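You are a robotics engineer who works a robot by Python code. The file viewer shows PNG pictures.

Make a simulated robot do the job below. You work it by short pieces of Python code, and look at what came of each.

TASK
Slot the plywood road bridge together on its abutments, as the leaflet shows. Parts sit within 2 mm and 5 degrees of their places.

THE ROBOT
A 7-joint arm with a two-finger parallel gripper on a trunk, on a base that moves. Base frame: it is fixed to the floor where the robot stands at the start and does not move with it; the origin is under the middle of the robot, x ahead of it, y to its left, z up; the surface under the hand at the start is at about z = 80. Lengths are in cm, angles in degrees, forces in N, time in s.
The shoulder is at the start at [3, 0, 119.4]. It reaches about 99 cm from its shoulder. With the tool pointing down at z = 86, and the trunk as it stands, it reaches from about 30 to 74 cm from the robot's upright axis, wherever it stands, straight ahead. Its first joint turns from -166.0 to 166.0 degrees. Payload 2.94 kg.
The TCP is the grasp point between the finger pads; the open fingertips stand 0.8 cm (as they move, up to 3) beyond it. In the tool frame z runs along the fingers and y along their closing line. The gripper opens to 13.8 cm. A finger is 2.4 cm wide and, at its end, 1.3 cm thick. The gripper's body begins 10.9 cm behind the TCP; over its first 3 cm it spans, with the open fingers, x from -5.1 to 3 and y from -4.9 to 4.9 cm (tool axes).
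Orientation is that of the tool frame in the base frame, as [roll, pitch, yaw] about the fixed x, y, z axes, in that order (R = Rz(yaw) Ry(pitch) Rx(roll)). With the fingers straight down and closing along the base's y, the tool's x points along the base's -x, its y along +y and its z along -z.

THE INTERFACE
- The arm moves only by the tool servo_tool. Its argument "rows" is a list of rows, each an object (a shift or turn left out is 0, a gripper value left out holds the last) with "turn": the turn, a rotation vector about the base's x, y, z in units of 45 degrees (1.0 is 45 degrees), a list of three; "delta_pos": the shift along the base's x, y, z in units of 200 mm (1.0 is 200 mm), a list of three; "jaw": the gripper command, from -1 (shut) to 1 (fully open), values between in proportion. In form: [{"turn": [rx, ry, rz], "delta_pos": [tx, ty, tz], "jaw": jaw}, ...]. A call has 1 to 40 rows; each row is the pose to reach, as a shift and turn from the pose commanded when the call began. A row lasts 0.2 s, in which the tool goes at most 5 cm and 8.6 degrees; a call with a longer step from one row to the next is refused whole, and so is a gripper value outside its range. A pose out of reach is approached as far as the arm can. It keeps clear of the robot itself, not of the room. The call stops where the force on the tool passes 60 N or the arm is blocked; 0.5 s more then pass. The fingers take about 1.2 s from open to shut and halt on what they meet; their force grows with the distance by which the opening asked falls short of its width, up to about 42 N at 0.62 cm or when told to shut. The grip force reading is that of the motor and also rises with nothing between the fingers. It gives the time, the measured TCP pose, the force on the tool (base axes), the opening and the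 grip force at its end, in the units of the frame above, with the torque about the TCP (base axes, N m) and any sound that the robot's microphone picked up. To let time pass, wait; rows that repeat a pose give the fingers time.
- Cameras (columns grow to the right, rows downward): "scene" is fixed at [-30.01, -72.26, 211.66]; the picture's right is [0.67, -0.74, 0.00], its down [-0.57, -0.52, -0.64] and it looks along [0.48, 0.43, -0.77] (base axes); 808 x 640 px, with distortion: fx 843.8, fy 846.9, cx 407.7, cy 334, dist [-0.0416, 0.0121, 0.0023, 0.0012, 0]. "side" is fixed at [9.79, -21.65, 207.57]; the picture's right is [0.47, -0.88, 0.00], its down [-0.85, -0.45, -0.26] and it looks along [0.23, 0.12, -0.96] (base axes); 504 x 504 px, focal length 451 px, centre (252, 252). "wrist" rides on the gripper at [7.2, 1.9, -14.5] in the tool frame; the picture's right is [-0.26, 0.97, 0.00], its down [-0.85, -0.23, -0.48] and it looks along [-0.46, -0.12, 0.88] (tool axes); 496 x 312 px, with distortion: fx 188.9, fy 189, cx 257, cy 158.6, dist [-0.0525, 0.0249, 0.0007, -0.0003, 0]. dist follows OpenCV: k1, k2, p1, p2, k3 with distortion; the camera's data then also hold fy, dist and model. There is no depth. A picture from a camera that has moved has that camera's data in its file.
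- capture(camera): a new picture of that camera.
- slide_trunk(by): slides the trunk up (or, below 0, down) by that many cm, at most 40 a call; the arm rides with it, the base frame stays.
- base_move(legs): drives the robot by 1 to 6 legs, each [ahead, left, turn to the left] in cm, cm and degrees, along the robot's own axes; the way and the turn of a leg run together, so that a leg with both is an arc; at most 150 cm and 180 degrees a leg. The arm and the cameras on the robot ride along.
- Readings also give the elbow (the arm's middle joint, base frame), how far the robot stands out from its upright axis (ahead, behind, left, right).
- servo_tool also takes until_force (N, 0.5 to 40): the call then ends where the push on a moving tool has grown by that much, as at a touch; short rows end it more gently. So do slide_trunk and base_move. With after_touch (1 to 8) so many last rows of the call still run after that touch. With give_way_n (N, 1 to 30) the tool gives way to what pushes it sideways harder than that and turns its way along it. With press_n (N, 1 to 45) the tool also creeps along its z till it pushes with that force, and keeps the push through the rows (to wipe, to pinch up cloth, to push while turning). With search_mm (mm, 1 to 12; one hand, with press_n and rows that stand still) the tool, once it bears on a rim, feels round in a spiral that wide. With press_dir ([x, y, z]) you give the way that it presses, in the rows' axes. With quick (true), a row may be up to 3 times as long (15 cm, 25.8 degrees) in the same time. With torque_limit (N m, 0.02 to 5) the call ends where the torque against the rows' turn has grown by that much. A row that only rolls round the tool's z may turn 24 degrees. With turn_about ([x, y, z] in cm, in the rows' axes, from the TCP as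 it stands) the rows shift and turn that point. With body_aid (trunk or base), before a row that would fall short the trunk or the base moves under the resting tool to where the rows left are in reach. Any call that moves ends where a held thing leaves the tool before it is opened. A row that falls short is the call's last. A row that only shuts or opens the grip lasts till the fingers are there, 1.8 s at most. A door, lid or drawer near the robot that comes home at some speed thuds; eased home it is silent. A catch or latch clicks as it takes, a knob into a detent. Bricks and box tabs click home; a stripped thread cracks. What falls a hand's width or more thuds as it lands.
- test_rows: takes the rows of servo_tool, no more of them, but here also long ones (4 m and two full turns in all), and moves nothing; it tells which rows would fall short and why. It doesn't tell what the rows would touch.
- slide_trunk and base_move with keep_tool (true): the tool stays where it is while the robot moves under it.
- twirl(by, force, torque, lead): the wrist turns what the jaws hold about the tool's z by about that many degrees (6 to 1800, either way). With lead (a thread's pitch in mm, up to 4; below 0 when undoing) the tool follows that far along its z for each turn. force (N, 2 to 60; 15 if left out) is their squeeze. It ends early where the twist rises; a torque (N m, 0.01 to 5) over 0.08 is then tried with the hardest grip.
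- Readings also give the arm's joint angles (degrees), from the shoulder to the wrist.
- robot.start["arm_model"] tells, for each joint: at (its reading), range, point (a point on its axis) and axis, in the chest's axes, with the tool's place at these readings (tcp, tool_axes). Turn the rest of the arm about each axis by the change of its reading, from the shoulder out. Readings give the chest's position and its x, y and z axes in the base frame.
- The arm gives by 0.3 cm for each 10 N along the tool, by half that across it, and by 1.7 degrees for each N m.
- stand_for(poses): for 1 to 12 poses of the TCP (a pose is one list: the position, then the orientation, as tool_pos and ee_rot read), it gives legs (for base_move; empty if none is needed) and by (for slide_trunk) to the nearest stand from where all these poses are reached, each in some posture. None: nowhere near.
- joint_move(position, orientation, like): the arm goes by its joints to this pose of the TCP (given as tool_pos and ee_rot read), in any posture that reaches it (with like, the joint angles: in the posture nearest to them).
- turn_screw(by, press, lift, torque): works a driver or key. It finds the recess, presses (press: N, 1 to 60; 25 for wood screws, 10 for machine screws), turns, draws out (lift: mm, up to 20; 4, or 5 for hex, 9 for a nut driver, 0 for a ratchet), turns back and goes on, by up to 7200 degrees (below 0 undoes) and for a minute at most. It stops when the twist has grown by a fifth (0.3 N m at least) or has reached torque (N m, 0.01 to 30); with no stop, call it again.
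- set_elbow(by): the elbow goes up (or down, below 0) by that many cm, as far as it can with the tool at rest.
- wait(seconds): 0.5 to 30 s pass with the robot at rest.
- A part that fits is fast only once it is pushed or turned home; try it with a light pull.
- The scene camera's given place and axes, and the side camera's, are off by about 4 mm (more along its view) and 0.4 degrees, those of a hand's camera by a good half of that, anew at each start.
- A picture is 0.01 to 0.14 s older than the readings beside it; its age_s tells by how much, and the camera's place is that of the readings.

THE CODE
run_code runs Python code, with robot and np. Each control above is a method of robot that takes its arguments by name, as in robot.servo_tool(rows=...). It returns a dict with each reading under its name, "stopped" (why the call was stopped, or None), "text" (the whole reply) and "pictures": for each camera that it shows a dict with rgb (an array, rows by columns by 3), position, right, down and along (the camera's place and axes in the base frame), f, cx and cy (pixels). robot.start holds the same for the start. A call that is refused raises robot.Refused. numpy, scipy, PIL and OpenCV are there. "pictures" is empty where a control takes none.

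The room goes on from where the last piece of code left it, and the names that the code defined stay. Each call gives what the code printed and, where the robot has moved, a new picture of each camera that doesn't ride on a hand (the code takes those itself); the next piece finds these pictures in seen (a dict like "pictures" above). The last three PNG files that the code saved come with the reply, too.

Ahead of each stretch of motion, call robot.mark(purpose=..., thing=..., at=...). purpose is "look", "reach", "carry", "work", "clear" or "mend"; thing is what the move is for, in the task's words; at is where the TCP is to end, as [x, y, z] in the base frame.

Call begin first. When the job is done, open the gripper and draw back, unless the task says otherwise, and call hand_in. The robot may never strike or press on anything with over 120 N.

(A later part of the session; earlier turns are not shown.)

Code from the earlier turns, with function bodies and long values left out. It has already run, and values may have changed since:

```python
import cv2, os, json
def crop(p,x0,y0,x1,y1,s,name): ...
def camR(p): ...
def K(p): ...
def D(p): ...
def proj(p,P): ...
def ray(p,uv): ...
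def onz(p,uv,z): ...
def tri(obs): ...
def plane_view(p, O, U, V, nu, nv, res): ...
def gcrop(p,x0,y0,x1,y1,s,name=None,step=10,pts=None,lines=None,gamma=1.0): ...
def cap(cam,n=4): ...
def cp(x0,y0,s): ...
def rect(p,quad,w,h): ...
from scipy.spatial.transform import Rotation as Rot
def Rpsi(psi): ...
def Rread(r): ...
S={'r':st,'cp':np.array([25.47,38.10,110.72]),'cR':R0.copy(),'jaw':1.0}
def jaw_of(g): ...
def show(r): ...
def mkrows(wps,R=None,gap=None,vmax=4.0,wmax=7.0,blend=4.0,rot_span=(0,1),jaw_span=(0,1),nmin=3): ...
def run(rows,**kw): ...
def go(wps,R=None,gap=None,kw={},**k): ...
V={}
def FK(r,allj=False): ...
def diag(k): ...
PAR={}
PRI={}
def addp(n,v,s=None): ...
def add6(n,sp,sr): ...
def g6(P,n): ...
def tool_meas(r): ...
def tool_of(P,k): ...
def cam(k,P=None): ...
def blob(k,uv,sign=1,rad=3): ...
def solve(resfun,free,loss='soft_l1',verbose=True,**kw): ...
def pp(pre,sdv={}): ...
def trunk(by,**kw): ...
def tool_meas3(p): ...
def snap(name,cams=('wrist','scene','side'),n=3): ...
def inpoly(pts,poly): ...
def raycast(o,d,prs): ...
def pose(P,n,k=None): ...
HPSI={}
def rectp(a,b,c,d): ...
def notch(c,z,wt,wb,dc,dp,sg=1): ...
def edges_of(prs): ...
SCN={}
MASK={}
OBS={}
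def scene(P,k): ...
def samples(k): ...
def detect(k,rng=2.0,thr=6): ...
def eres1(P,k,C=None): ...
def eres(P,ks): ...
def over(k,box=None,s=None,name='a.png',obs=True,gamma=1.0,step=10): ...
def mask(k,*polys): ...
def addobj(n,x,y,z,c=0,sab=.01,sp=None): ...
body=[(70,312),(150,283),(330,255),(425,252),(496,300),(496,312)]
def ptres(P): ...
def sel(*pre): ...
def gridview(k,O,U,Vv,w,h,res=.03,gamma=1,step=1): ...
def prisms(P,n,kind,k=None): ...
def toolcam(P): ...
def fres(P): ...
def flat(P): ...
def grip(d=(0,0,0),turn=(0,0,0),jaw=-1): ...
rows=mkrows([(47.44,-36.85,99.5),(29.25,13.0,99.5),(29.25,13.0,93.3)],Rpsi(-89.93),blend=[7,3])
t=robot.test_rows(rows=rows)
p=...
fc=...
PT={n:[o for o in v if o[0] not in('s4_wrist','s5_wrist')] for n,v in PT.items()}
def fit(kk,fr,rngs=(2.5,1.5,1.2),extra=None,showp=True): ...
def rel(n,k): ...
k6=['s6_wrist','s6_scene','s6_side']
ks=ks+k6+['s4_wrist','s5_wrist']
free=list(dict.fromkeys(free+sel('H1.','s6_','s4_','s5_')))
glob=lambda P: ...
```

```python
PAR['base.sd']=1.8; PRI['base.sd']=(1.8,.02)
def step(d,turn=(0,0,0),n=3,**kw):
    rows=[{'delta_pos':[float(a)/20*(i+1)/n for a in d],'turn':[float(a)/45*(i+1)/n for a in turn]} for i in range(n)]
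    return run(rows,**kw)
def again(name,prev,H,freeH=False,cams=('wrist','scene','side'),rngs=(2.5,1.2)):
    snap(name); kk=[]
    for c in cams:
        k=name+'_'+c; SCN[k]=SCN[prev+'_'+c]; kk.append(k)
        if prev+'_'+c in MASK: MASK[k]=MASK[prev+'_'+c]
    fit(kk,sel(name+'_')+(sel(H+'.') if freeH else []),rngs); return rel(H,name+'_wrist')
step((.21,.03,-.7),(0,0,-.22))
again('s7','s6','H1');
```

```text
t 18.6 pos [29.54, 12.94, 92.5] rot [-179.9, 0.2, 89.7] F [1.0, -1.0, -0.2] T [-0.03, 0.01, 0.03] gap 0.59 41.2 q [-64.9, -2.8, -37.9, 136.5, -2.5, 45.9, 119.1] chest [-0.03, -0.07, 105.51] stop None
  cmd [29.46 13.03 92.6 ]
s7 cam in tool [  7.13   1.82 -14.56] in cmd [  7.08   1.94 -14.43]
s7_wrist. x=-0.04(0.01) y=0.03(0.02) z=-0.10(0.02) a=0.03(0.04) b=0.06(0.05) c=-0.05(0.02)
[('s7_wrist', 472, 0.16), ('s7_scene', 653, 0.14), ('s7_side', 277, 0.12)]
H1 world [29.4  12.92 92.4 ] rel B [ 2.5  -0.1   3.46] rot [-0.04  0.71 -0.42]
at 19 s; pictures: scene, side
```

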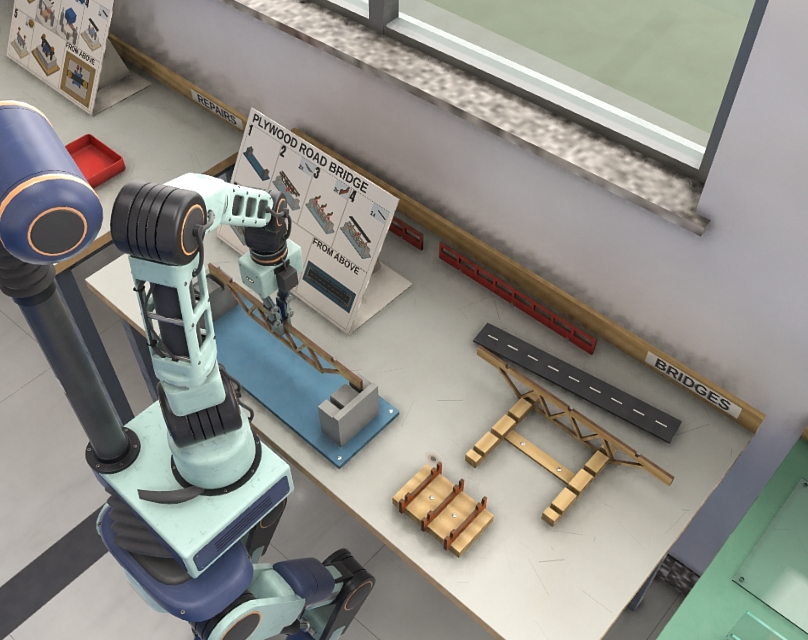

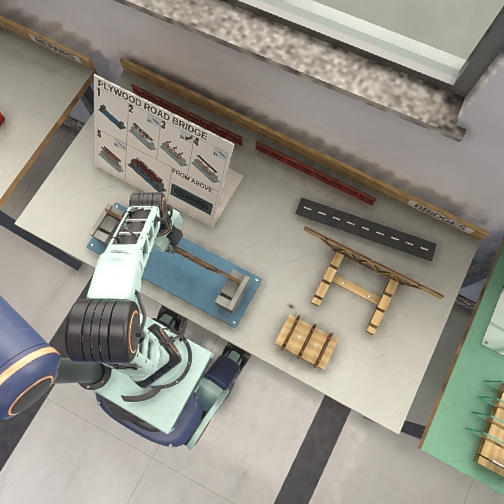

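```python
step((-.06,.08,-.8),(0,0,.17),until_force=5)
again('s8','s6','H1');
```

```text
t 19.7 pos [29.4, 13.06, 91.59] rot [-180.0, 0.2, 89.7] F [-1.0, 0.4, -1.1] T [0.01, -0.03, 0.01] gap 0.59 41.7 q [-64.8, -1.4, -37.9, 136.9, -1.3, 44.3, 118.1] chest [-0.03, -0.06, 105.51] stop None
  cmd [29.4  13.11 91.8 ]
s8 cam in tool [  7.24   1.97 -14.59] in cmd [  7.23   2.01 -14.35]
s8_wrist. x=0.03(0.01) y=-0.02(0.02) z=-0.05(0.01) a=0.00(0.04) b=0.05(0.05) c=-0.03(0.02)
[('s8_wrist', 470, 0.15), ('s8_scene', 652, 0.14), ('s8_side', 282, 0.08)]
H1 world [29.44 13.06 91.61] rel B [2.54 0.05 2.67] rot [-0.01  0.64 -0.37]
at 20 s; pictures: scene, side
```

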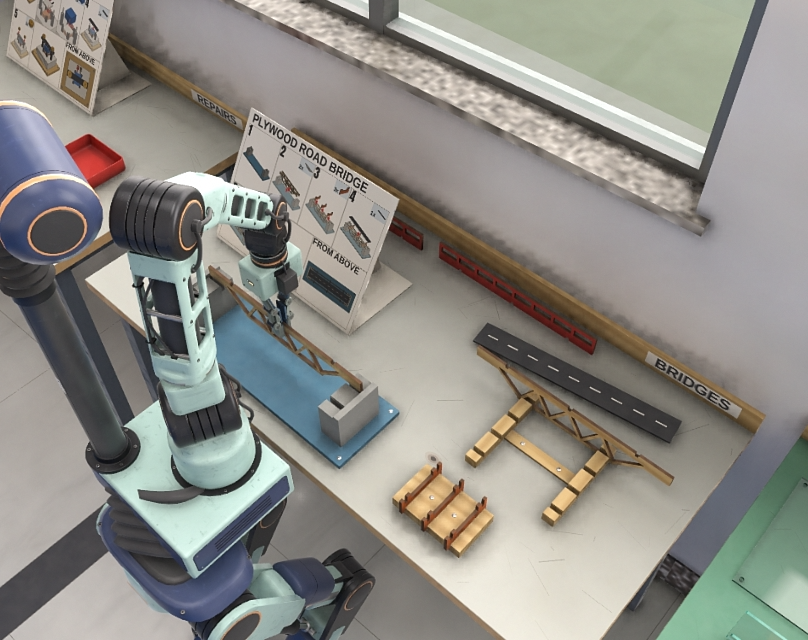

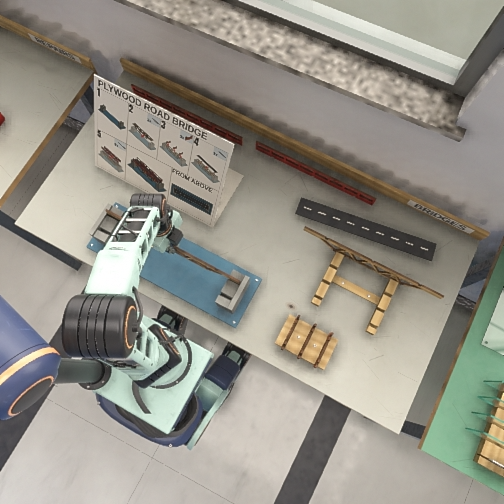

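```python
step((-.11,-.02,-.1),(0,0,.25),n=2)
again('s9','s6','H1');
```

```text
t 20.3 pos [29.35, 13.07, 91.59] rot [-180.0, 0.1, 90.2] F [0.3, -0.5, -0.8] T [0.01, 0.02, -0.01] gap 0.59 41.0 q [-64.9, -1.6, -37.8, 137.2, -1.5, 44.2, 117.9] chest [-0.03, -0.06, 105.51] stop None
  cmd [29.29 13.09 91.7 ]
s9 cam in tool [  7.29   1.86 -14.45] in cmd [  7.29   1.92 -14.33]
s9_wrist. x=0.02(0.01) y=-0.03(0.02) z=-0.04(0.02) a=-0.02(0.05) b=0.04(0.05) c=-0.07(0.03)
[('s9_wrist', 470, 0.16), ('s9_scene', 642, 0.14), ('s9_side', 274, 0.12)]
H1 world [29.3  13.06 91.56] rel B [2.39 0.05 2.62] rot [-0.05  0.64  0.11]
at 20 s; pictures: scene, side
```

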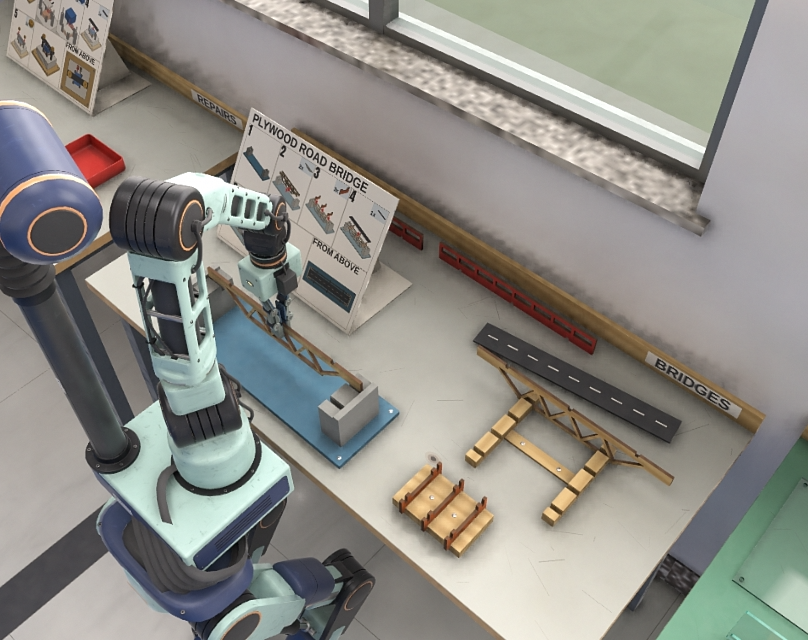

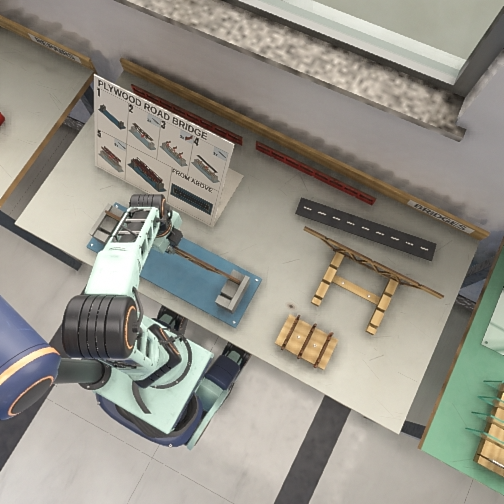

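```python
step((0,-.04,-2.6),n=8,until_force=8)
again('s10','s6','H1');
```

```text
clock: 22.4
tool_pos: [29.33, 13.14, 89.68]
ee_rot: [-179.9, 0.1, 90.2]
wrist_force: [-0.8, -0.3, 0.3]
wrist_torque: [0.28, 0.0, 0.06]
finger_gap: 0.59
finger_force: 41.3
joint angles: [-64.0, 1.6, -37.8, 138.5, 1.4, 40.3, 115.0]
elbow: [6.64, 2.06, 141.51]
joints allow a turn about the tool's z of: [50.0, -280.0]
trunk travel left (down, up): [-27.5, 17.9]
robot x, y, heading: [0.06, -0.08, -0.1]
stands out: [34.6, 28.3, 28.3, 28.3]
chest position: [-0.03, -0.06, 105.5]
chest axes: [[1.0, 0.0, 0.0], [0.0, 1.0, 0.0], [0.0, 0.0, 1.0]]
stopped in row 8: the force on the tool changed by as much as was asked; the commanded pose now lies on the row's line, as far along as the tool got
t 22.4 pos [29.33, 13.14, 89.68] rot [-179.9, 0.1, 90.2] F [-0.8, -0.3, 0.3] T [0.28, 0.0, 0.06] gap 0.59 41.3 q [-64.0, 1.6, -37.8, 138.5, 1.4, 40.3, 115.0] chest [-0.03, -0.06, 105.5] stop stopped in row 8: the force on the tool changed by as much as was asked; the commanded pose now lies on the row's line, as far along as the tool got
  cmd [29.33 13.14 89.68]
s10 cam in tool [  7.11   1.89 -14.47] in cmd [  7.11   1.89 -14.47]
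s10_wrist. x=-0.02(0.01) y=-0.02(0.02) z=-0.05(0.02) a=0.06(0.05) b=0.03(0.06) c=-0.05(0.03)
[('s10_wrist', 480, 0.16), ('s10_scene', 744, 0.14), ('s10_side', 259, 0.11)]
H1 world [29.28 13.05 89.66] rel B [2.38 0.04 0.72] rot [0.03 0.64 0.05]
at 22 s; pictures: scene, side
```

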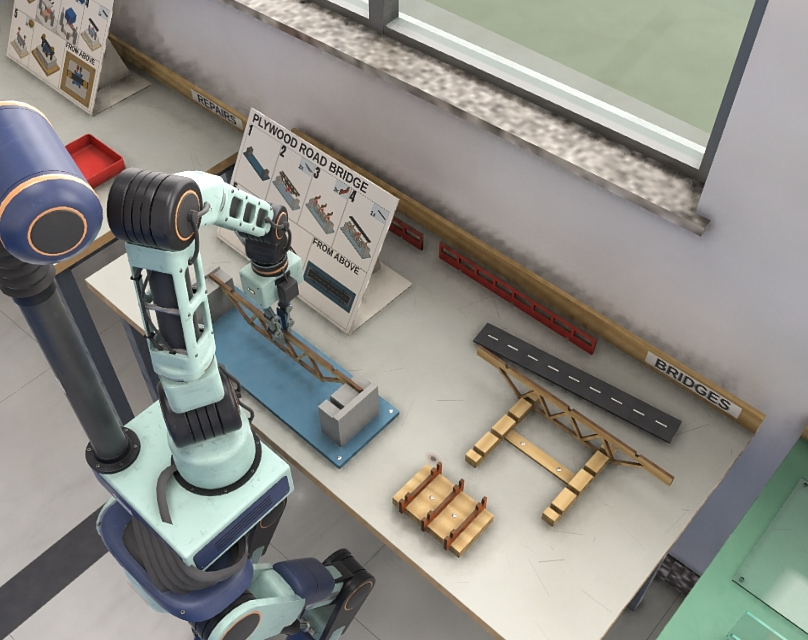

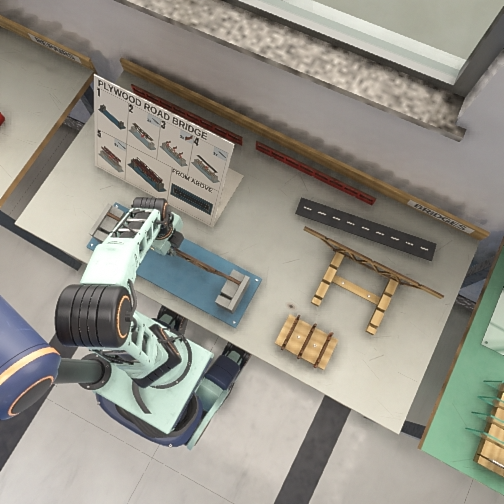

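```python
robot.mark(purpose='clear',thing='first truss',at=[29.3,13.1,97])
def release(gap):
    j0=S['jaw']; jw=jaw_of(S['r']['finger_gap']+.4); j=jaw_of(gap)
    return run([{'jaw':jw},{'jaw':(jw+j)/2},{'jaw':j}])
release(3.0)
robot.mark(purpose='reach',thing='second truss',at=[52.41,-37.0,87.6])
go([(29.33,13.14,98),(52.43,-36.95,98),(52.43,-36.95,93)],Rpsi(-89.97),blend=[5,3])
p=snap('s11'); diag('s11_wrist')
addobj('T1',29.3,13.05,89.58,0.03,sab=.5)
SCN['s11_scene']=[('B','base'),('T1','truss')]; SCN['s11_side']=SCN['s11_scene']
SCN['s11_wrist']=[('TB','truss'),('DK','deck'),('R1','rail')]; MASK['s11_wrist']=MASK['s3_wrist']
fit(['s11_wrist'],sel('s11_')); print(tool_of(PAR,'s11_wrist')[0])
over('s11_wrist',name='a.png'); gcrop(V['s11_scene'],160,250,410,475,5.5,'b.png');
```

```text
t 23.6 pos [29.31, 13.13, 89.68] rot [-179.9, 0.1, 90.2] F [-0.1, 0.2, -0.2] T [-0.02, -0.01, 0.03] gap 3.06 0.1 q [-64.0, 1.7, -37.8, 138.5, 1.5, 40.3, 114.9] chest [-0.03, -0.06, 105.51] stop None
  cmd [29.33 13.14 89.68]
t 27.9 pos [52.17, -37.03, 93.16] rot [-179.9, -0.2, 90.2] F [0.1, 0.3, -0.4] T [-0.02, 0.0, 0.03] gap 3.06 0.0 q [13.5, 51.4, -46.2, 65.9, 35.6, 76.2, 33.6] chest [-0.03, -0.05, 105.48] stop None
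  cmd [ 52.43 -36.95  93.  ]
s11 cam in tool [  7.16   1.87 -14.63] in cmd [  7.03   1.61 -14.81]
s11_wrist FK [ 52.13 -37.03  93.22] read [52.17, -37.03, 93.16] cmd [ 52.43 -36.95  93.  ] fromcam [ 52.15 -37.15  93.32] | rot err FK [ 0.07 -0.05  0.12] read [0.2  0.1  0.17] cam [-0.13 -0.05 -0.02]
s11_wrist. x=-0.02(0.01) y=0.03(0.02) z=0.02(0.02) a=-0.00(0.05) b=0.02(0.06) c=0.01(0.02)
[('s11_wrist', 584, 0.14)]
[ 52.13 -37.01  93.23]
at 28 s; pictures: scene, side, a.png, b.png
```

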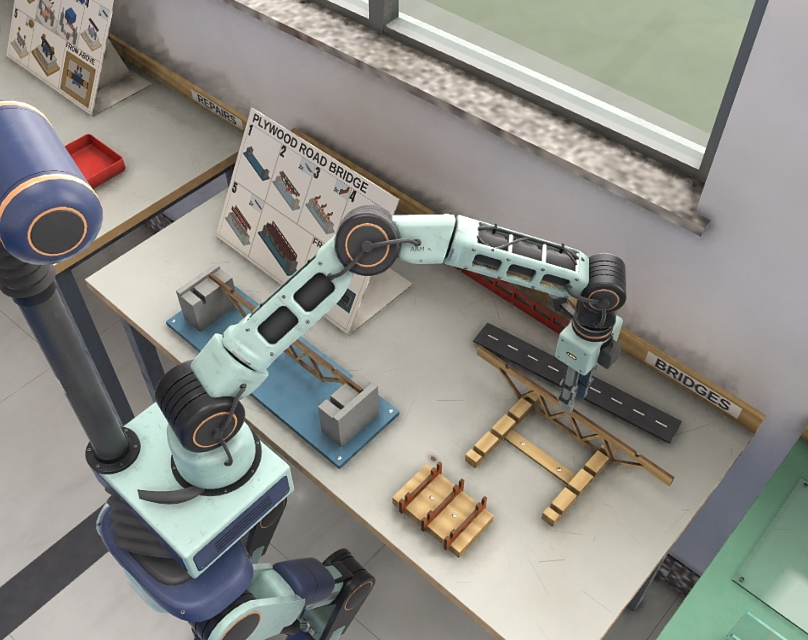

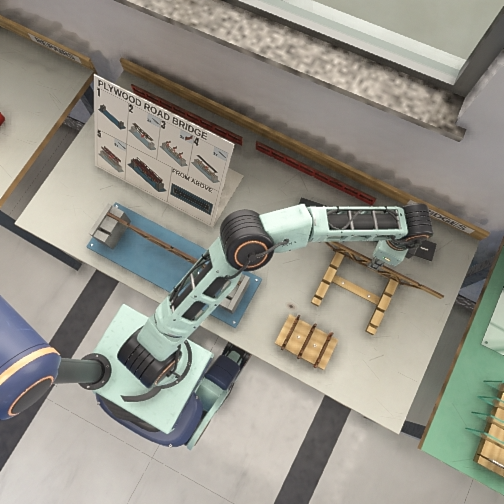

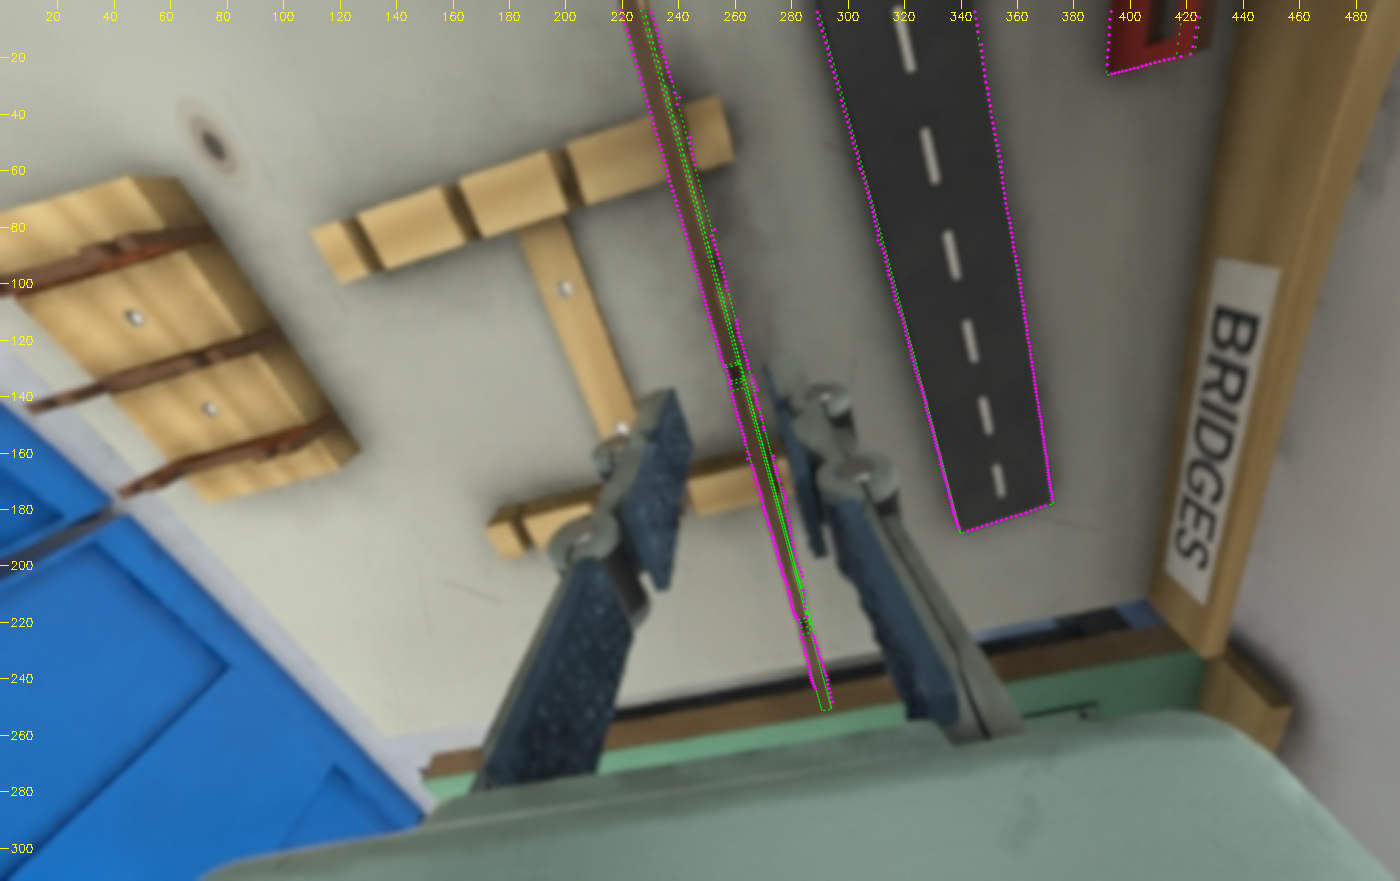

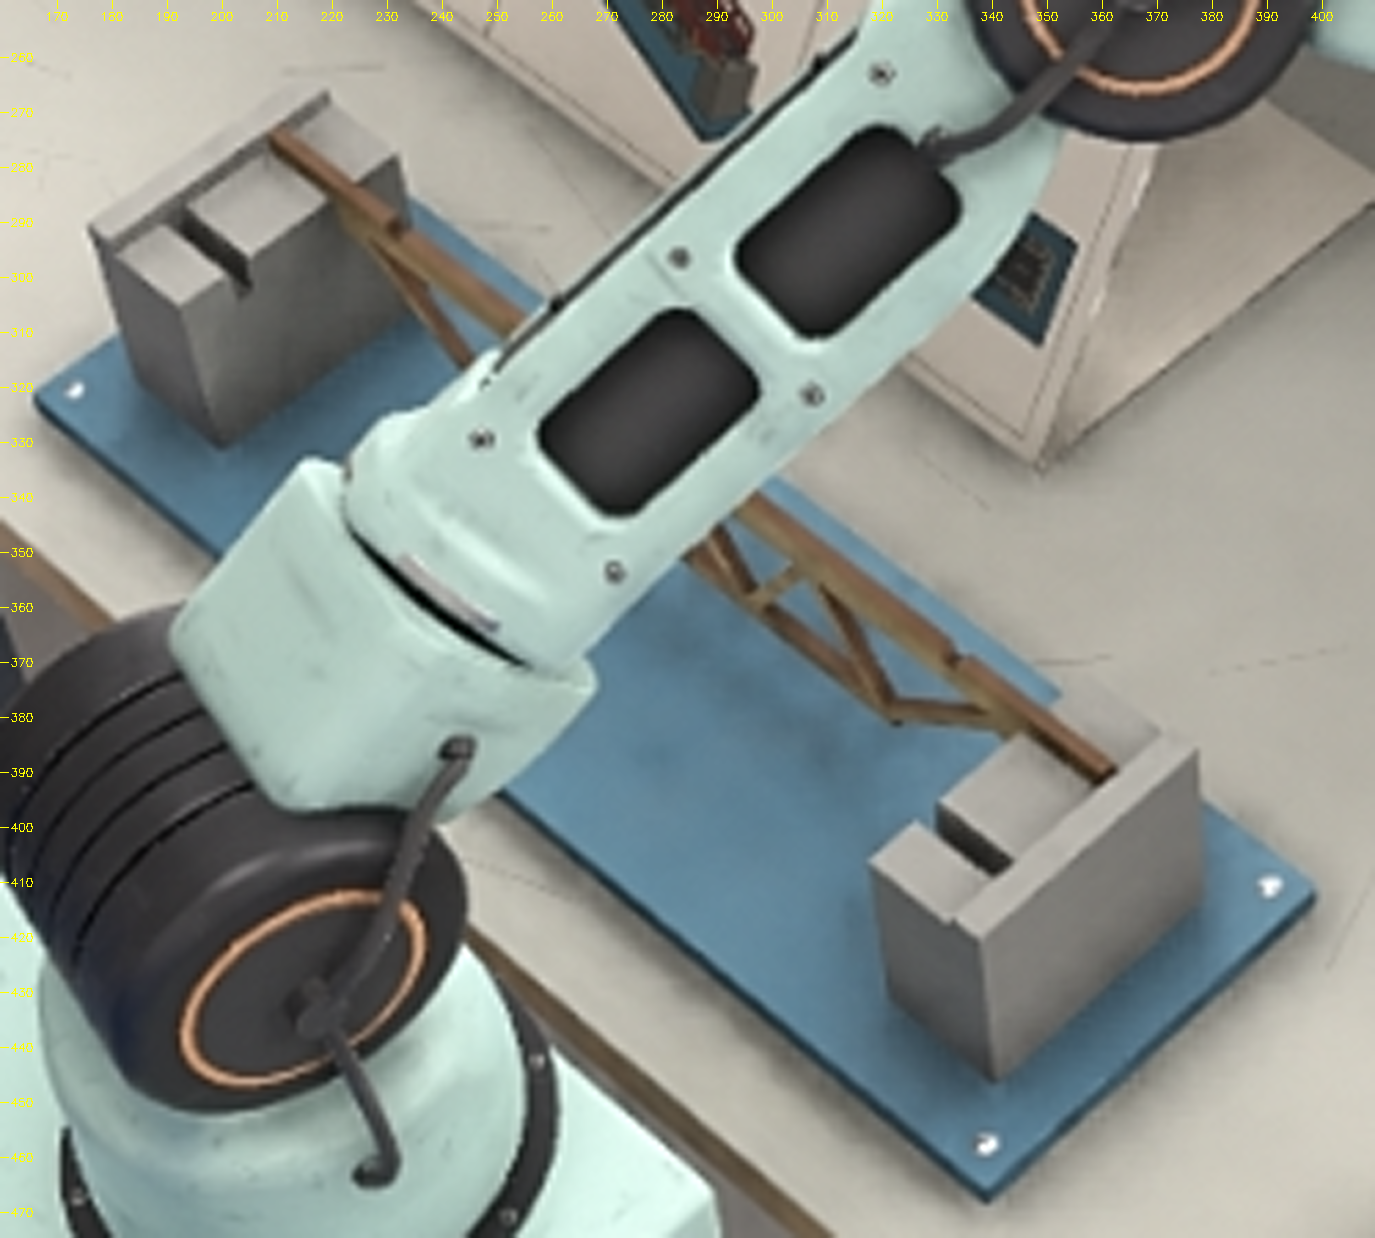

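```python
mask('s11_scene',[(160,400),(190,360),(213,332),(245,315),(312,250),(355,270),(283,350),(268,375),(250,395),(262,440),(295,480),(200,560)])
mask('s11_side',[(145,315),(165,285),(205,255),(205,235),(240,220),(262,235),(262,280),(240,287),(225,295),(195,325),(170,350)])
fit(['s11_scene','s11_side'],sel('T1.')); rel('T1',None)
go([(52.45,-36.97,87.6)],Rpsi(-89.97),vmax=1.8)
def look(name,prev,showp=False):
    snap(name,('wrist',)); k=name+'_wrist'; SCN[k]=SCN[prev+'_wrist']; MASK[k]=MASK[prev+'_wrist']
    fit([k],sel(name+'_'),showp=showp); t,R=tool_of(PAR,k); rv=Rot.from_matrix(R@S['cR'].T).as_rotvec(degrees=True)
    print('tool',t,'err',t-S['cp'],rv); return t,R
look('s12','s11',True);
```

```text
T1. x=29.30(0.02) y=13.07(0.05) z=89.61(0.06) a=0.09(0.20) b=0.65(0.17) c=0.09(0.09)
[('s11_scene', 920, 0.14), ('s11_side', 313, 0.08)]
T1 world [29.3  13.07 89.61] rel B [2.4  0.06 0.67] rot [0.09 0.65 0.05]
t 29.3 pos [52.35, -37.05, 87.61] rot [-179.9, -0.1, 90.2] F [0.5, 0.3, 0.3] T [-0.04, 0.0, 0.0] gap 3.06 0.0 q [13.7, 54.7, -44.0, 69.1, 37.1, 69.9, 32.4] chest [-0.03, -0.06, 105.48] stop None
  cmd [ 52.45 -36.97  87.6 ]
s12 cam in tool [  7.35   1.87 -14.43] in cmd [  7.25   1.77 -14.45]
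s12_wrist. x=-0.03(0.01) y=0.01(0.01) z=0.03(0.02) a=-0.01(0.05) b=-0.07(0.06) c=-0.04(0.02)
[('s12_wrist', 650, 0.13)]
tool [ 52.3  -37.01  87.63] err [-0.15 -0.04  0.03] [-0.03 -0.05  0.11]
at 29 s; pictures: scene, side
```

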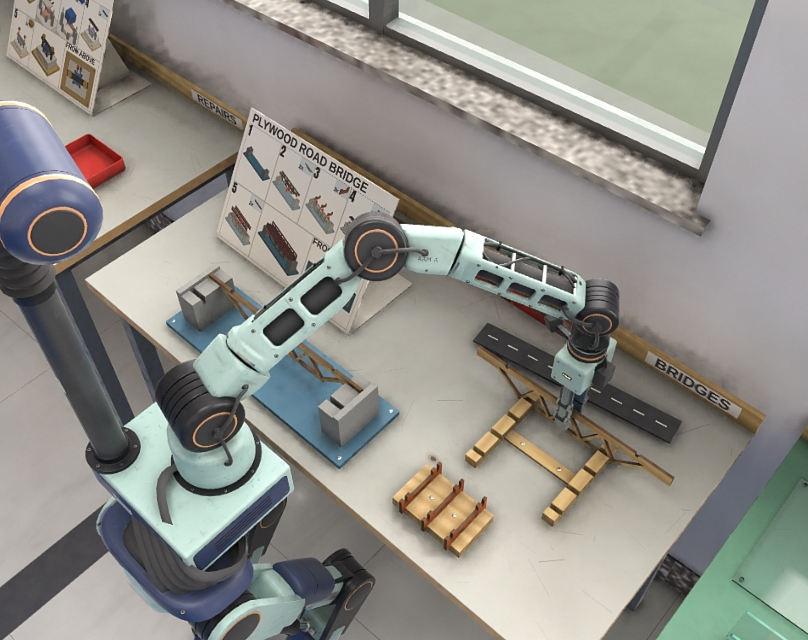

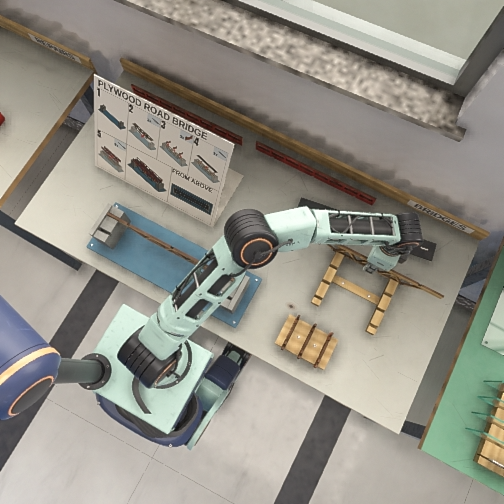

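```python
grip((.06,0,0))
snap('s13')
robot.mark(purpose='carry',thing='second truss',at=[24.5,13.03,89.7])
print(robot.test_rows(rows=mkrows([(52.44,-36.97,99.5),(24.5,13.03,99.5),(24.5,13.03,89.2)],Rpsi(-89.97),blend=[7,3]))['text'])
rows=mkrows([(52.44,-36.97,99.5),(24.5,13.03,99.5),(24.5,13.03,92.9)],Rpsi(-89.97),blend=[7,2.5])
def soft(rows,d=.25):
    # ease the end of a path: one more short row
    a=np.array(rows[-2]['delta_pos']); b=np.array(rows[-1]['delta_pos']); L=np.linalg.norm(b-a)*20
    q=dict(rows[-1]); q['delta_pos']=[float(x) for x in b+(a-b)*min(.4,d/L)]
    return rows[:-1]+[q,rows[-1]]
if S['r']['finger_gap']>.4:
    run(soft(rows))
    p=snap('s14'); diag('s14_wrist'); gcrop(p,0,0,496,312,2.8,'a.png',step=20);
```

```text
t 31.6 pos [52.56, -37.1, 87.61] rot [-179.9, -0.1, 90.2] F [-0.6, -0.7, 0.0] T [0.04, 0.0, 0.01] gap 0.62 40.7 q [13.8, 54.9, -43.9, 68.7, 37.2, 70.1, 32.6] chest [-0.03, -0.06, 105.48] stop None
  cmd [ 52.51 -36.97  87.6 ]
s13 cam in tool [  7.3    1.83 -14.49] in cmd [  7.15   1.88 -14.51]
every row is in reach
t 36.4 pos [24.38, 13.14, 92.89] rot [180.0, -0.1, 90.0] F [-0.6, -0.2, -1.0] T [-0.02, 0.0, 0.02] gap 0.62 41.0 q [-58.2, -10.9, -24.6, 143.1, -6.2, 46.9, 128.1] chest [-0.03, -0.06, 105.52] stop None
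  cmd [24.5  13.03 92.9 ]
s14 cam in tool [  7.11   1.93 -14.42] in cmd [  7.19   1.81 -14.42]
s14_wrist FK [24.4  13.   92.87] read [24.38, 13.14, 92.89] cmd [24.5  13.03 92.9 ] fromcam [24.39 12.99 92.84] | rot err FK [ 0.05 -0.09  0.1 ] read [ 0.1   0.   -0.03] cam [-0.12  0.13  0.03]
at 36 s; pictures: scene, side, a.png
```

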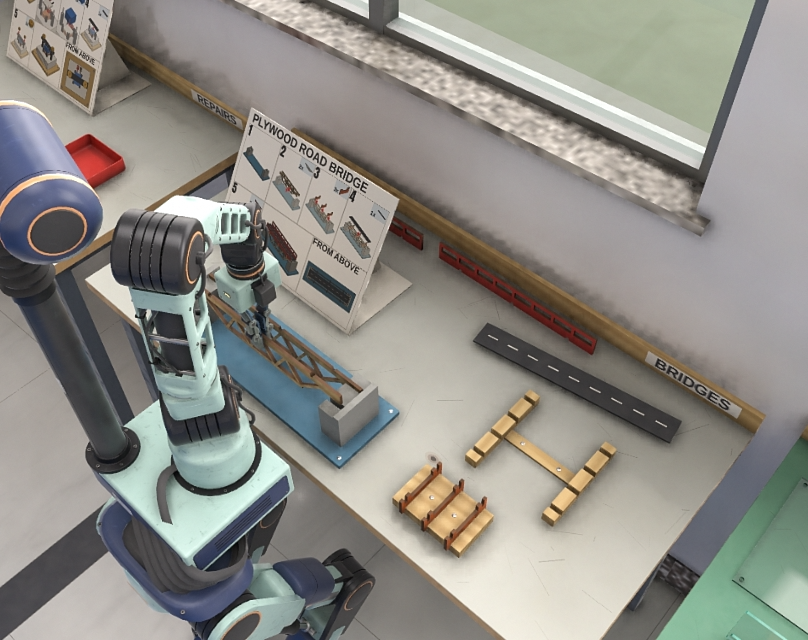

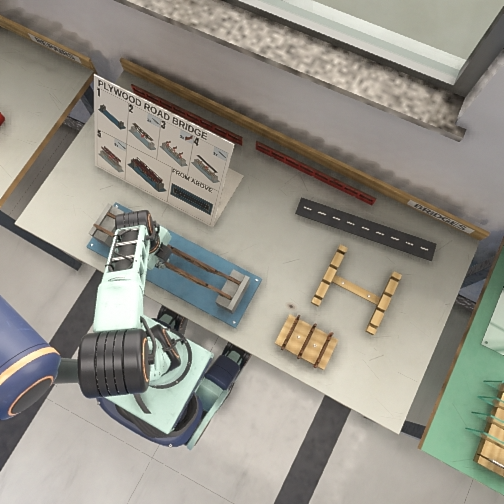

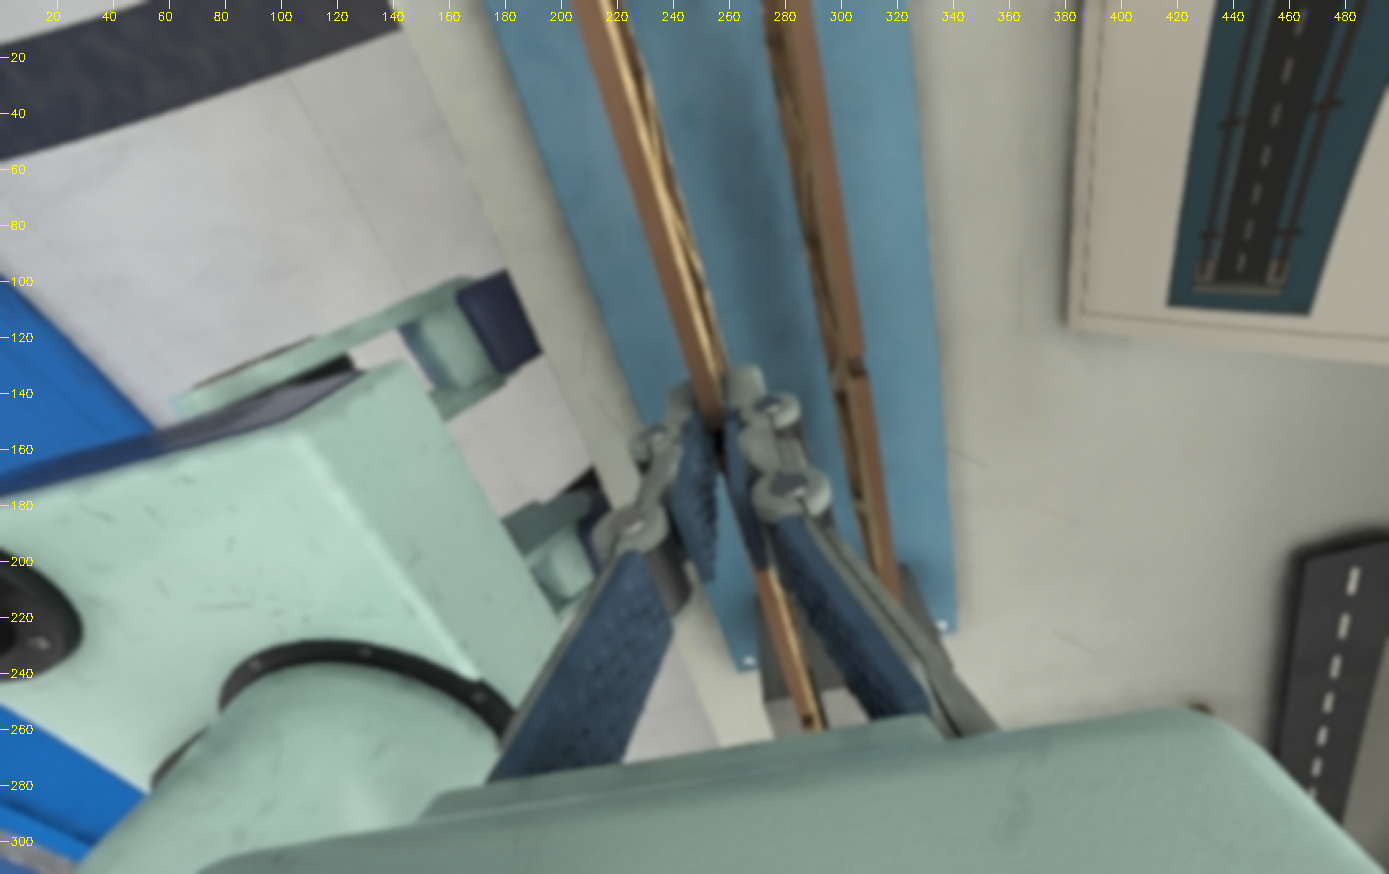

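```python
def armmask(k,fr=2.4):
    r=V[k]['r']; P,Rt,J=FK(r,True); c=cam(k); m=np.zeros(c['rgb'].shape[:2],np.uint8); T=lambda *a:P+Rt@np.array(a,float); g=r['finger_gap']/2
    ch=np.array(r['chest position'])
    caps=[(J[0],J[1],7),(J[1],J[3],5.6),(J[3],J[3],6.3),(J[3],J[5],5.2),(J[5],T(0,0,-18),4.6),(T(-1,0,-18),T(-1,0,-13.5),6.2),(T(8,2,-16),T(8,2,-16),3.2),(T(-6,0,-14),T(-6,0,-17),3),
          (T(0,-2.5,-11),T(0,-g-1,-2),1.9),(T(0,2.5,-11),T(0,g+1,-2),1.9),(T(0,-g-1,-2),T(0,-g-.6,2.2),1.6),(T(0,g+1,-2),T(0,g+.6,2.2),1.6)]
    for a,b,rad in caps:
        for t in np.linspace(0,1,25):
            X=a+(b-a)*t; u,v=proj(c,X)[0]; cv2.circle(m,(int(u),int(v)),int(rad*c['f']/((X-c['position'])@c['along'])+2),1,-1)
    box=np.array([[x,y,z] for x in(-17,10.5) for y in(-11.5,11.5) for z in(-14,-23)])+ch
    cv2.fillConvexPoly(m,cv2.convexHull(proj(c,box).astype(np.int32)),1)
    MASK[k]=m
PL=[('B','base'),('T1','truss')]
def setup(name,objs,wm):
    for c in('wrist','scene','side'):
        k=name+'_'+c
        if k not in V: continue
        SCN[k]=objs
        if c=='wrist': MASK[k]=wm
        else: armmask(k)
    return [name+'_'+c for c in('wrist','scene','side') if name+'_'+c in V]
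HPSI['H2']=-90; addobj('H2',0,0,-.05,0,sab=.3,sp=.1); PRI['H2.c']=(0,.1); PRI['H2.x']=(0,.02); PRI['H2.b']=(.55,.15)
MC=MASK['s6_wrist']; M3=MASK['s3_wrist']
kk=setup('s14',PL+[('H2','truss')],MC)+setup('s13',[('H2','truss'),('DK','deck')],MC)
fit(kk,sel('H2.','s14_','s13_')); rel('H2','s14_wrist'); print(pose(PAR,'H2','s13_wrist')[1])
over('s14_wrist',(150,0,370,280),name='a.png'); over('s14_scene',(195,260,400,460),name='b.png');
```

```text
H2. x=0.00(0.00) y=0.05(0.02) z=-0.04(0.02) a=0.04(0.07) b=0.59(0.06) c=-0.01(0.02)
s13_wrist. x=-0.06(0.01) y=-0.02(0.02) z=-0.01(0.03) a=-0.05(0.06) b=-0.02(0.06) c=-0.00(0.04)
s14_wrist. x=0.03(0.01) y=0.01(0.02) z=-0.07(0.02) a=-0.15(0.05) b=-0.04(0.05) c=0.03(0.02)
[('s14_wrist', 733, 0.16), ('s14_scene', 752, 0.14), ('s14_side', 356, 0.12), ('s13_wrist', 510, 0.14), ('s13_scene', 455, 0.14), ('s13_side', 126, 0.12)]
H2 world [24.42 13.12 92.75] rel B [-2.48  0.11  3.81] rot [-0.1   0.56  0.06]
[ 52.45 -37.02  87.55]
at 36 s; pictures: a.png, b.png
```

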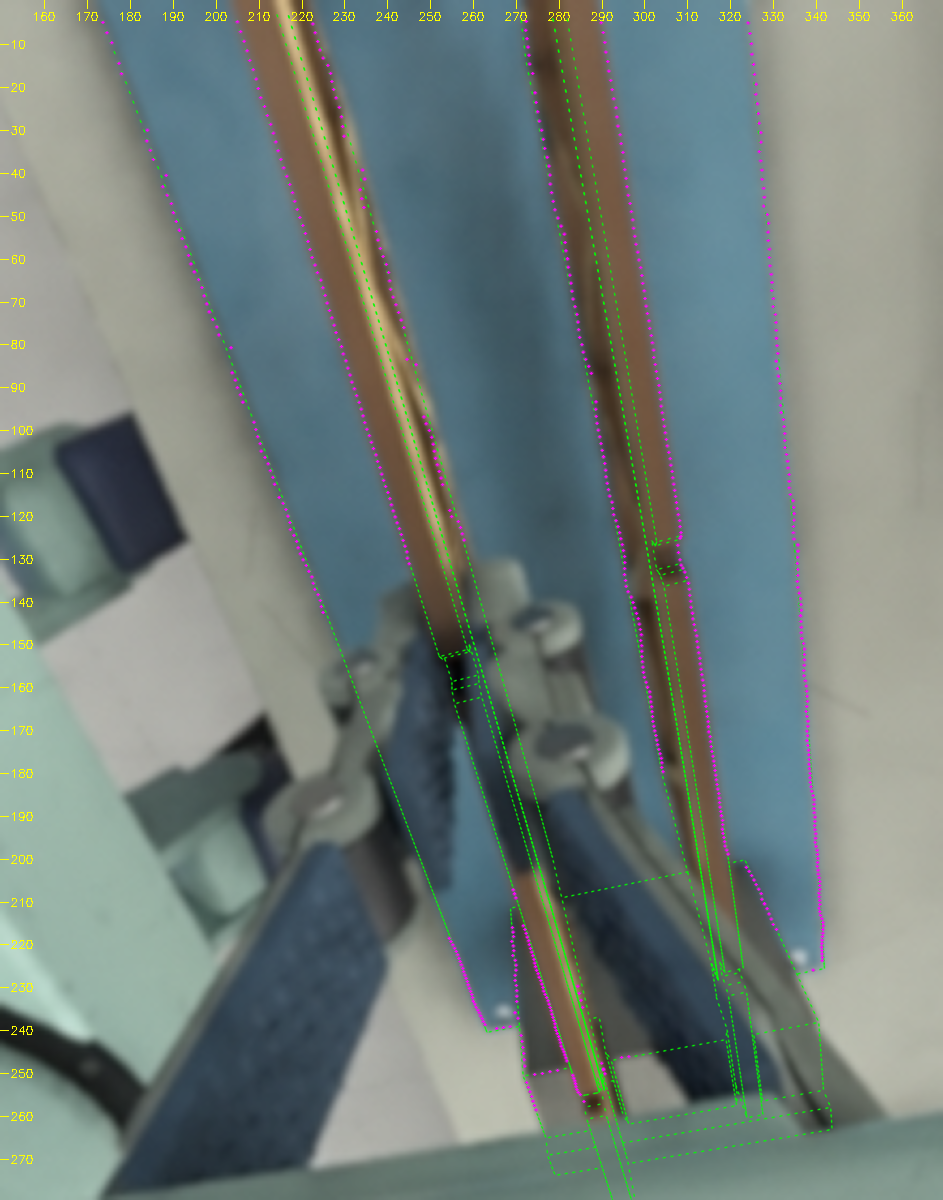

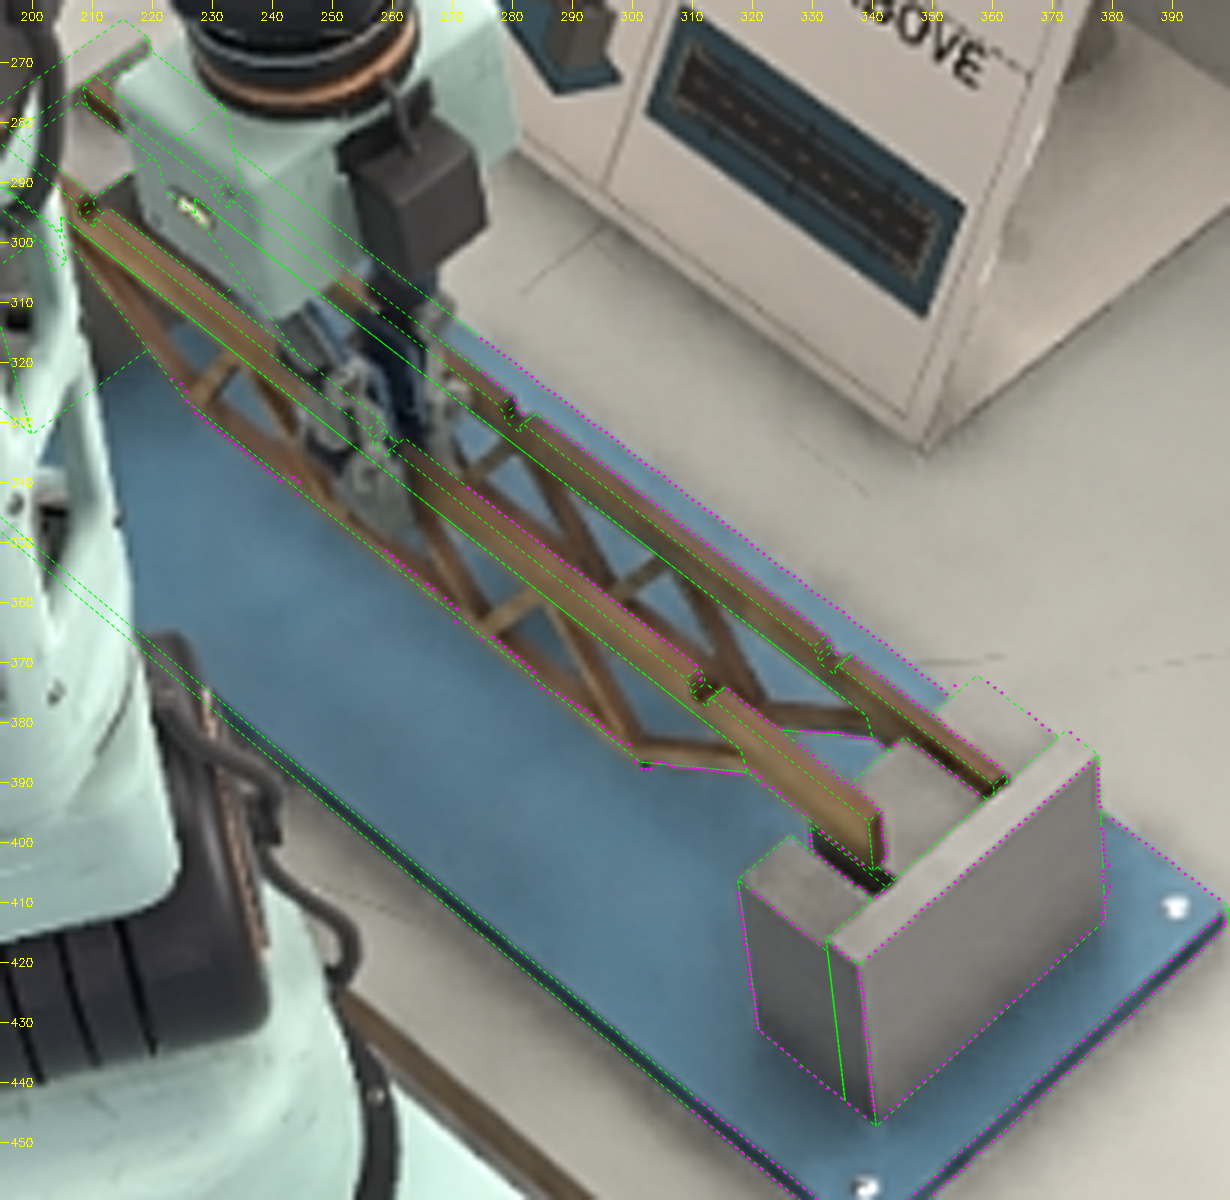

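```python
def path_rows(pts,turn=(0,0,0)):
    return [{'delta_pos':[float(a)/20 for a in p],'turn':[float(a)/45 for a in turn]} for p in pts]
r=run(path_rows([(.06,-.07,-.3),(.06,-.07,-.7),(.06,-.07,-1.1)]),until_force=5)
d,rv=again('s15','s14','H2')
if r['stopped'] is None and abs(d[0]+2.4)+abs(rv[2])*.367<.13 and abs(d[1])<.12:
    step((0,0,-2.7),n=8,until_force=8)
    again('s16','s14','H2')
```

```text
t 37.4 pos [24.52, 12.93, 91.64] rot [-179.9, 0.0, 90.2] F [-0.2, 0.1, -1.5] T [-0.02, 0.0, -0.02] gap 0.62 41.1 q [-58.0, -8.9, -25.1, 144.0, -5.5, 44.2, 126.9] chest [-0.02, -0.05, 105.52] stop None
  cmd [24.56 12.96 91.8 ]
s15 cam in tool [  7.12   1.87 -14.54] in cmd [  7.1    1.83 -14.38]
s15_wrist. x=0.03(0.01) y=0.04(0.02) z=-0.06(0.02) a=-0.12(0.05) b=-0.02(0.04) c=-0.00(0.02)
[('s15_wrist', 755, 0.16), ('s15_scene', 692, 0.14), ('s15_side', 359, 0.12)]
H2 world [24.54 13.01 91.55] rel B [-2.37  0.    2.61] rot [-0.15  0.59  0.15]
clock: 39.6
tool_pos: [24.57, 12.93, 89.67]
ee_rot: [-179.9, 0.0, 90.1]
wrist_force: [-0.7, 0.2, 1.0]
wrist_torque: [0.14, 0.02, 0.07]
finger_gap: 0.62
finger_force: 41.2
joint angles: [-57.5, -5.9, -25.6, 145.4, -4.0, 39.9, 125.0]
elbow: [4.05, -1.12, 141.55]
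joints allow a turn about the tool's z of: [40.0, -360.0]
trunk travel left (down, up): [-27.5, 17.8]
robot x, y, heading: [0.06, -0.08, -0.1]
stands out: [29.9, 28.3, 28.3, 28.3]
chest position: [-0.03, -0.06, 105.5]
chest axes: [[1.0, 0.0, 0.0], [0.0, 1.0, 0.0], [0.0, 0.0, 1.0]]
stopped in row 8: the force on the tool changed by as much as was asked; the commanded pose now lies on the row's line, as far along as the tool got
t 39.6 pos [24.57, 12.93, 89.67] rot [-179.9, 0.0, 90.1] F [-0.7, 0.2, 1.0] T [0.14, 0.02, 0.07] gap 0.62 41.2 q [-57.5, -5.9, -25.6, 145.4, -4.0, 39.9, 125.0] chest [-0.03, -0.06, 105.5] stop stopped in row 8: the force on the tool changed by as much as was asked; the commanded pose now lies on the row's line, as far along as the tool got
  cmd [24.57 12.93 89.67]
s16 cam in tool [  7.14   1.97 -14.72] in cmd [  7.14   1.97 -14.72]
s16_wrist. x=-0.03(0.01) y=0.06(0.02) z=-0.06(0.02) a=-0.05(0.05) b=-0.03(0.04) c=0.01(0.02)
[('s16_wrist', 758, 0.14), ('s16_scene', 803, 0.16), ('s16_side', 350, 0.12)]
H2 world [24.57 12.99 89.67] rel B [-2.34 -0.01  0.73] rot [-0.05  0.57  0.05]
at 40 s; pictures: scene, side
```

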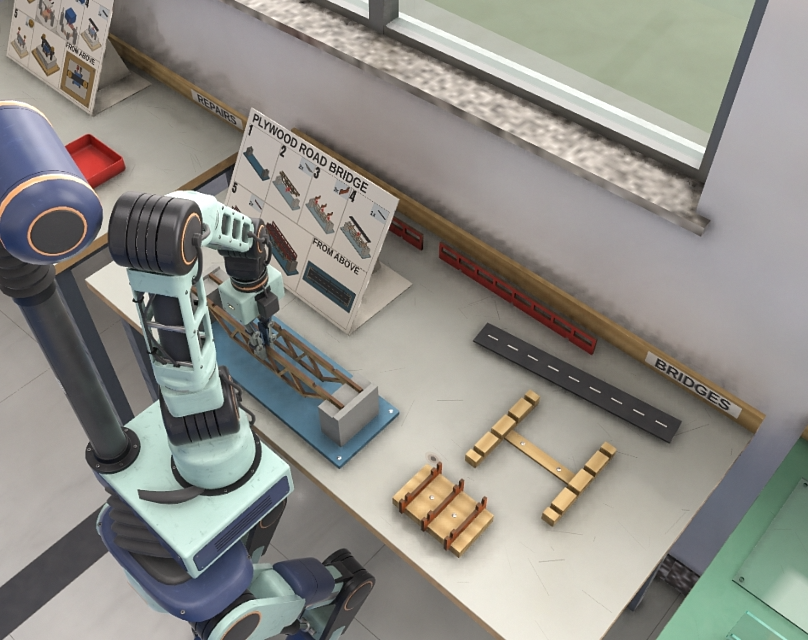

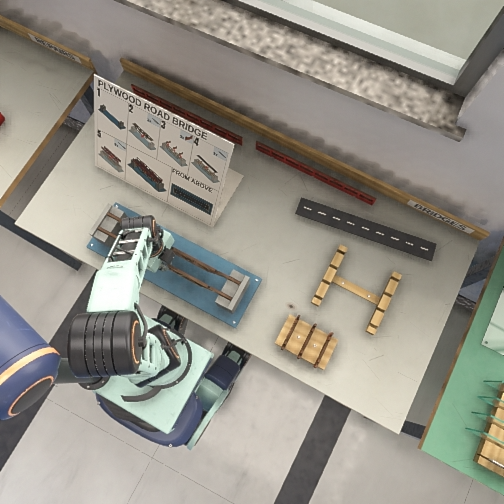

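```python
for i,y in enumerate((-26.1,-31.1,-36.1)): addobj('X%d'%(i+1),24.93,y,83.3,0)
for a,(v,s) in dict(l=(5.05,.3),h=(2.0,.5),t=(.6,.02),ho=(2.0,.5),hi=(1.5,.5),hf=(.2,.5),fo=(4.4,.2),fi=(3.7,.2),pi=(2.9,.1)).items(): addp('beam.'+a,v,s)
addobj('XH',24.93,-31.1,82,0)
for a,(v,s) in dict(w=(4.5,.5),l=(7.5,.5),h=(2,.2)).items(): addp('holder.'+a,v,s)
_prisms1=prisms
def prisms(P,n,kind,k=None):
    if kind!='holder': return _prisms1(P,n,kind,k)
    R,t=pose(P,n,k); g=lambda a:P['holder.'+a]
    return [dict(R=R,t=t,poly=rectp(-g('w'),g('w'),-g('h'),0),t0=-g('l'),t1=g('l'),obj=n,kind=kind)]
XS=[('XH','holder'),('X1','beam'),('X2','beam'),('X3','beam')]
kx=['s0_scene','s0_side','s2_wrist','s3_wrist','s4_wrist']
for k in kx: SCN[k]=SCN[k]+XS
fit(kx,sel('X1.','X2.','X3.','XH.','beam.','holder.'),(2.5,2,1.5,1.2))
over('s0_scene',(385,455,500,560),name='a.png'); over('s2_wrist',(205,160,270,225),name='b.png',gamma=.7); over('s3_wrist',(30,40,170,170),name='c.png');
```

```text
X1. x=24.87(0.01) y=-26.03(0.01) z=83.01(0.04) a=0.00(0.01) b=0.00(0.01) c=-0.03(0.07)
X2. x=24.80(0.01) y=-31.09(0.01) z=83.26(0.04) a=-0.00(0.01) b=-0.00(0.01) c=0.04(0.08)
X3. x=24.86(0.01) y=-36.02(0.01) z=82.98(0.03) a=-0.00(0.01) b=-0.00(0.01) c=0.13(0.07)
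XH. x=24.91(0.01) y=-31.02(0.01) z=82.01(0.01) a=-0.00(0.01) b=-0.00(0.01) c=0.14(0.08)
beam. l=5.17(0.01) h=2.35(0.05) t=0.61(0.01) ho=1.40(0.03) hi=1.32(0.04) hf=0.11(0.08) fo=4.54(0.03) fi=3.72(0.02) pi=2.91(0.02)
holder. w=4.48(0.01) l=7.49(0.01) h=2.22(0.03)
[('s0_scene', 1366, 0.08), ('s0_side', 1304, 0.12), ('s2_wrist', 814, 0.16), ('s3_wrist', 908, 0.16), ('s4_wrist', 996, 0.14)]
at 40 s; pictures: a.png, b.png, c.png
```

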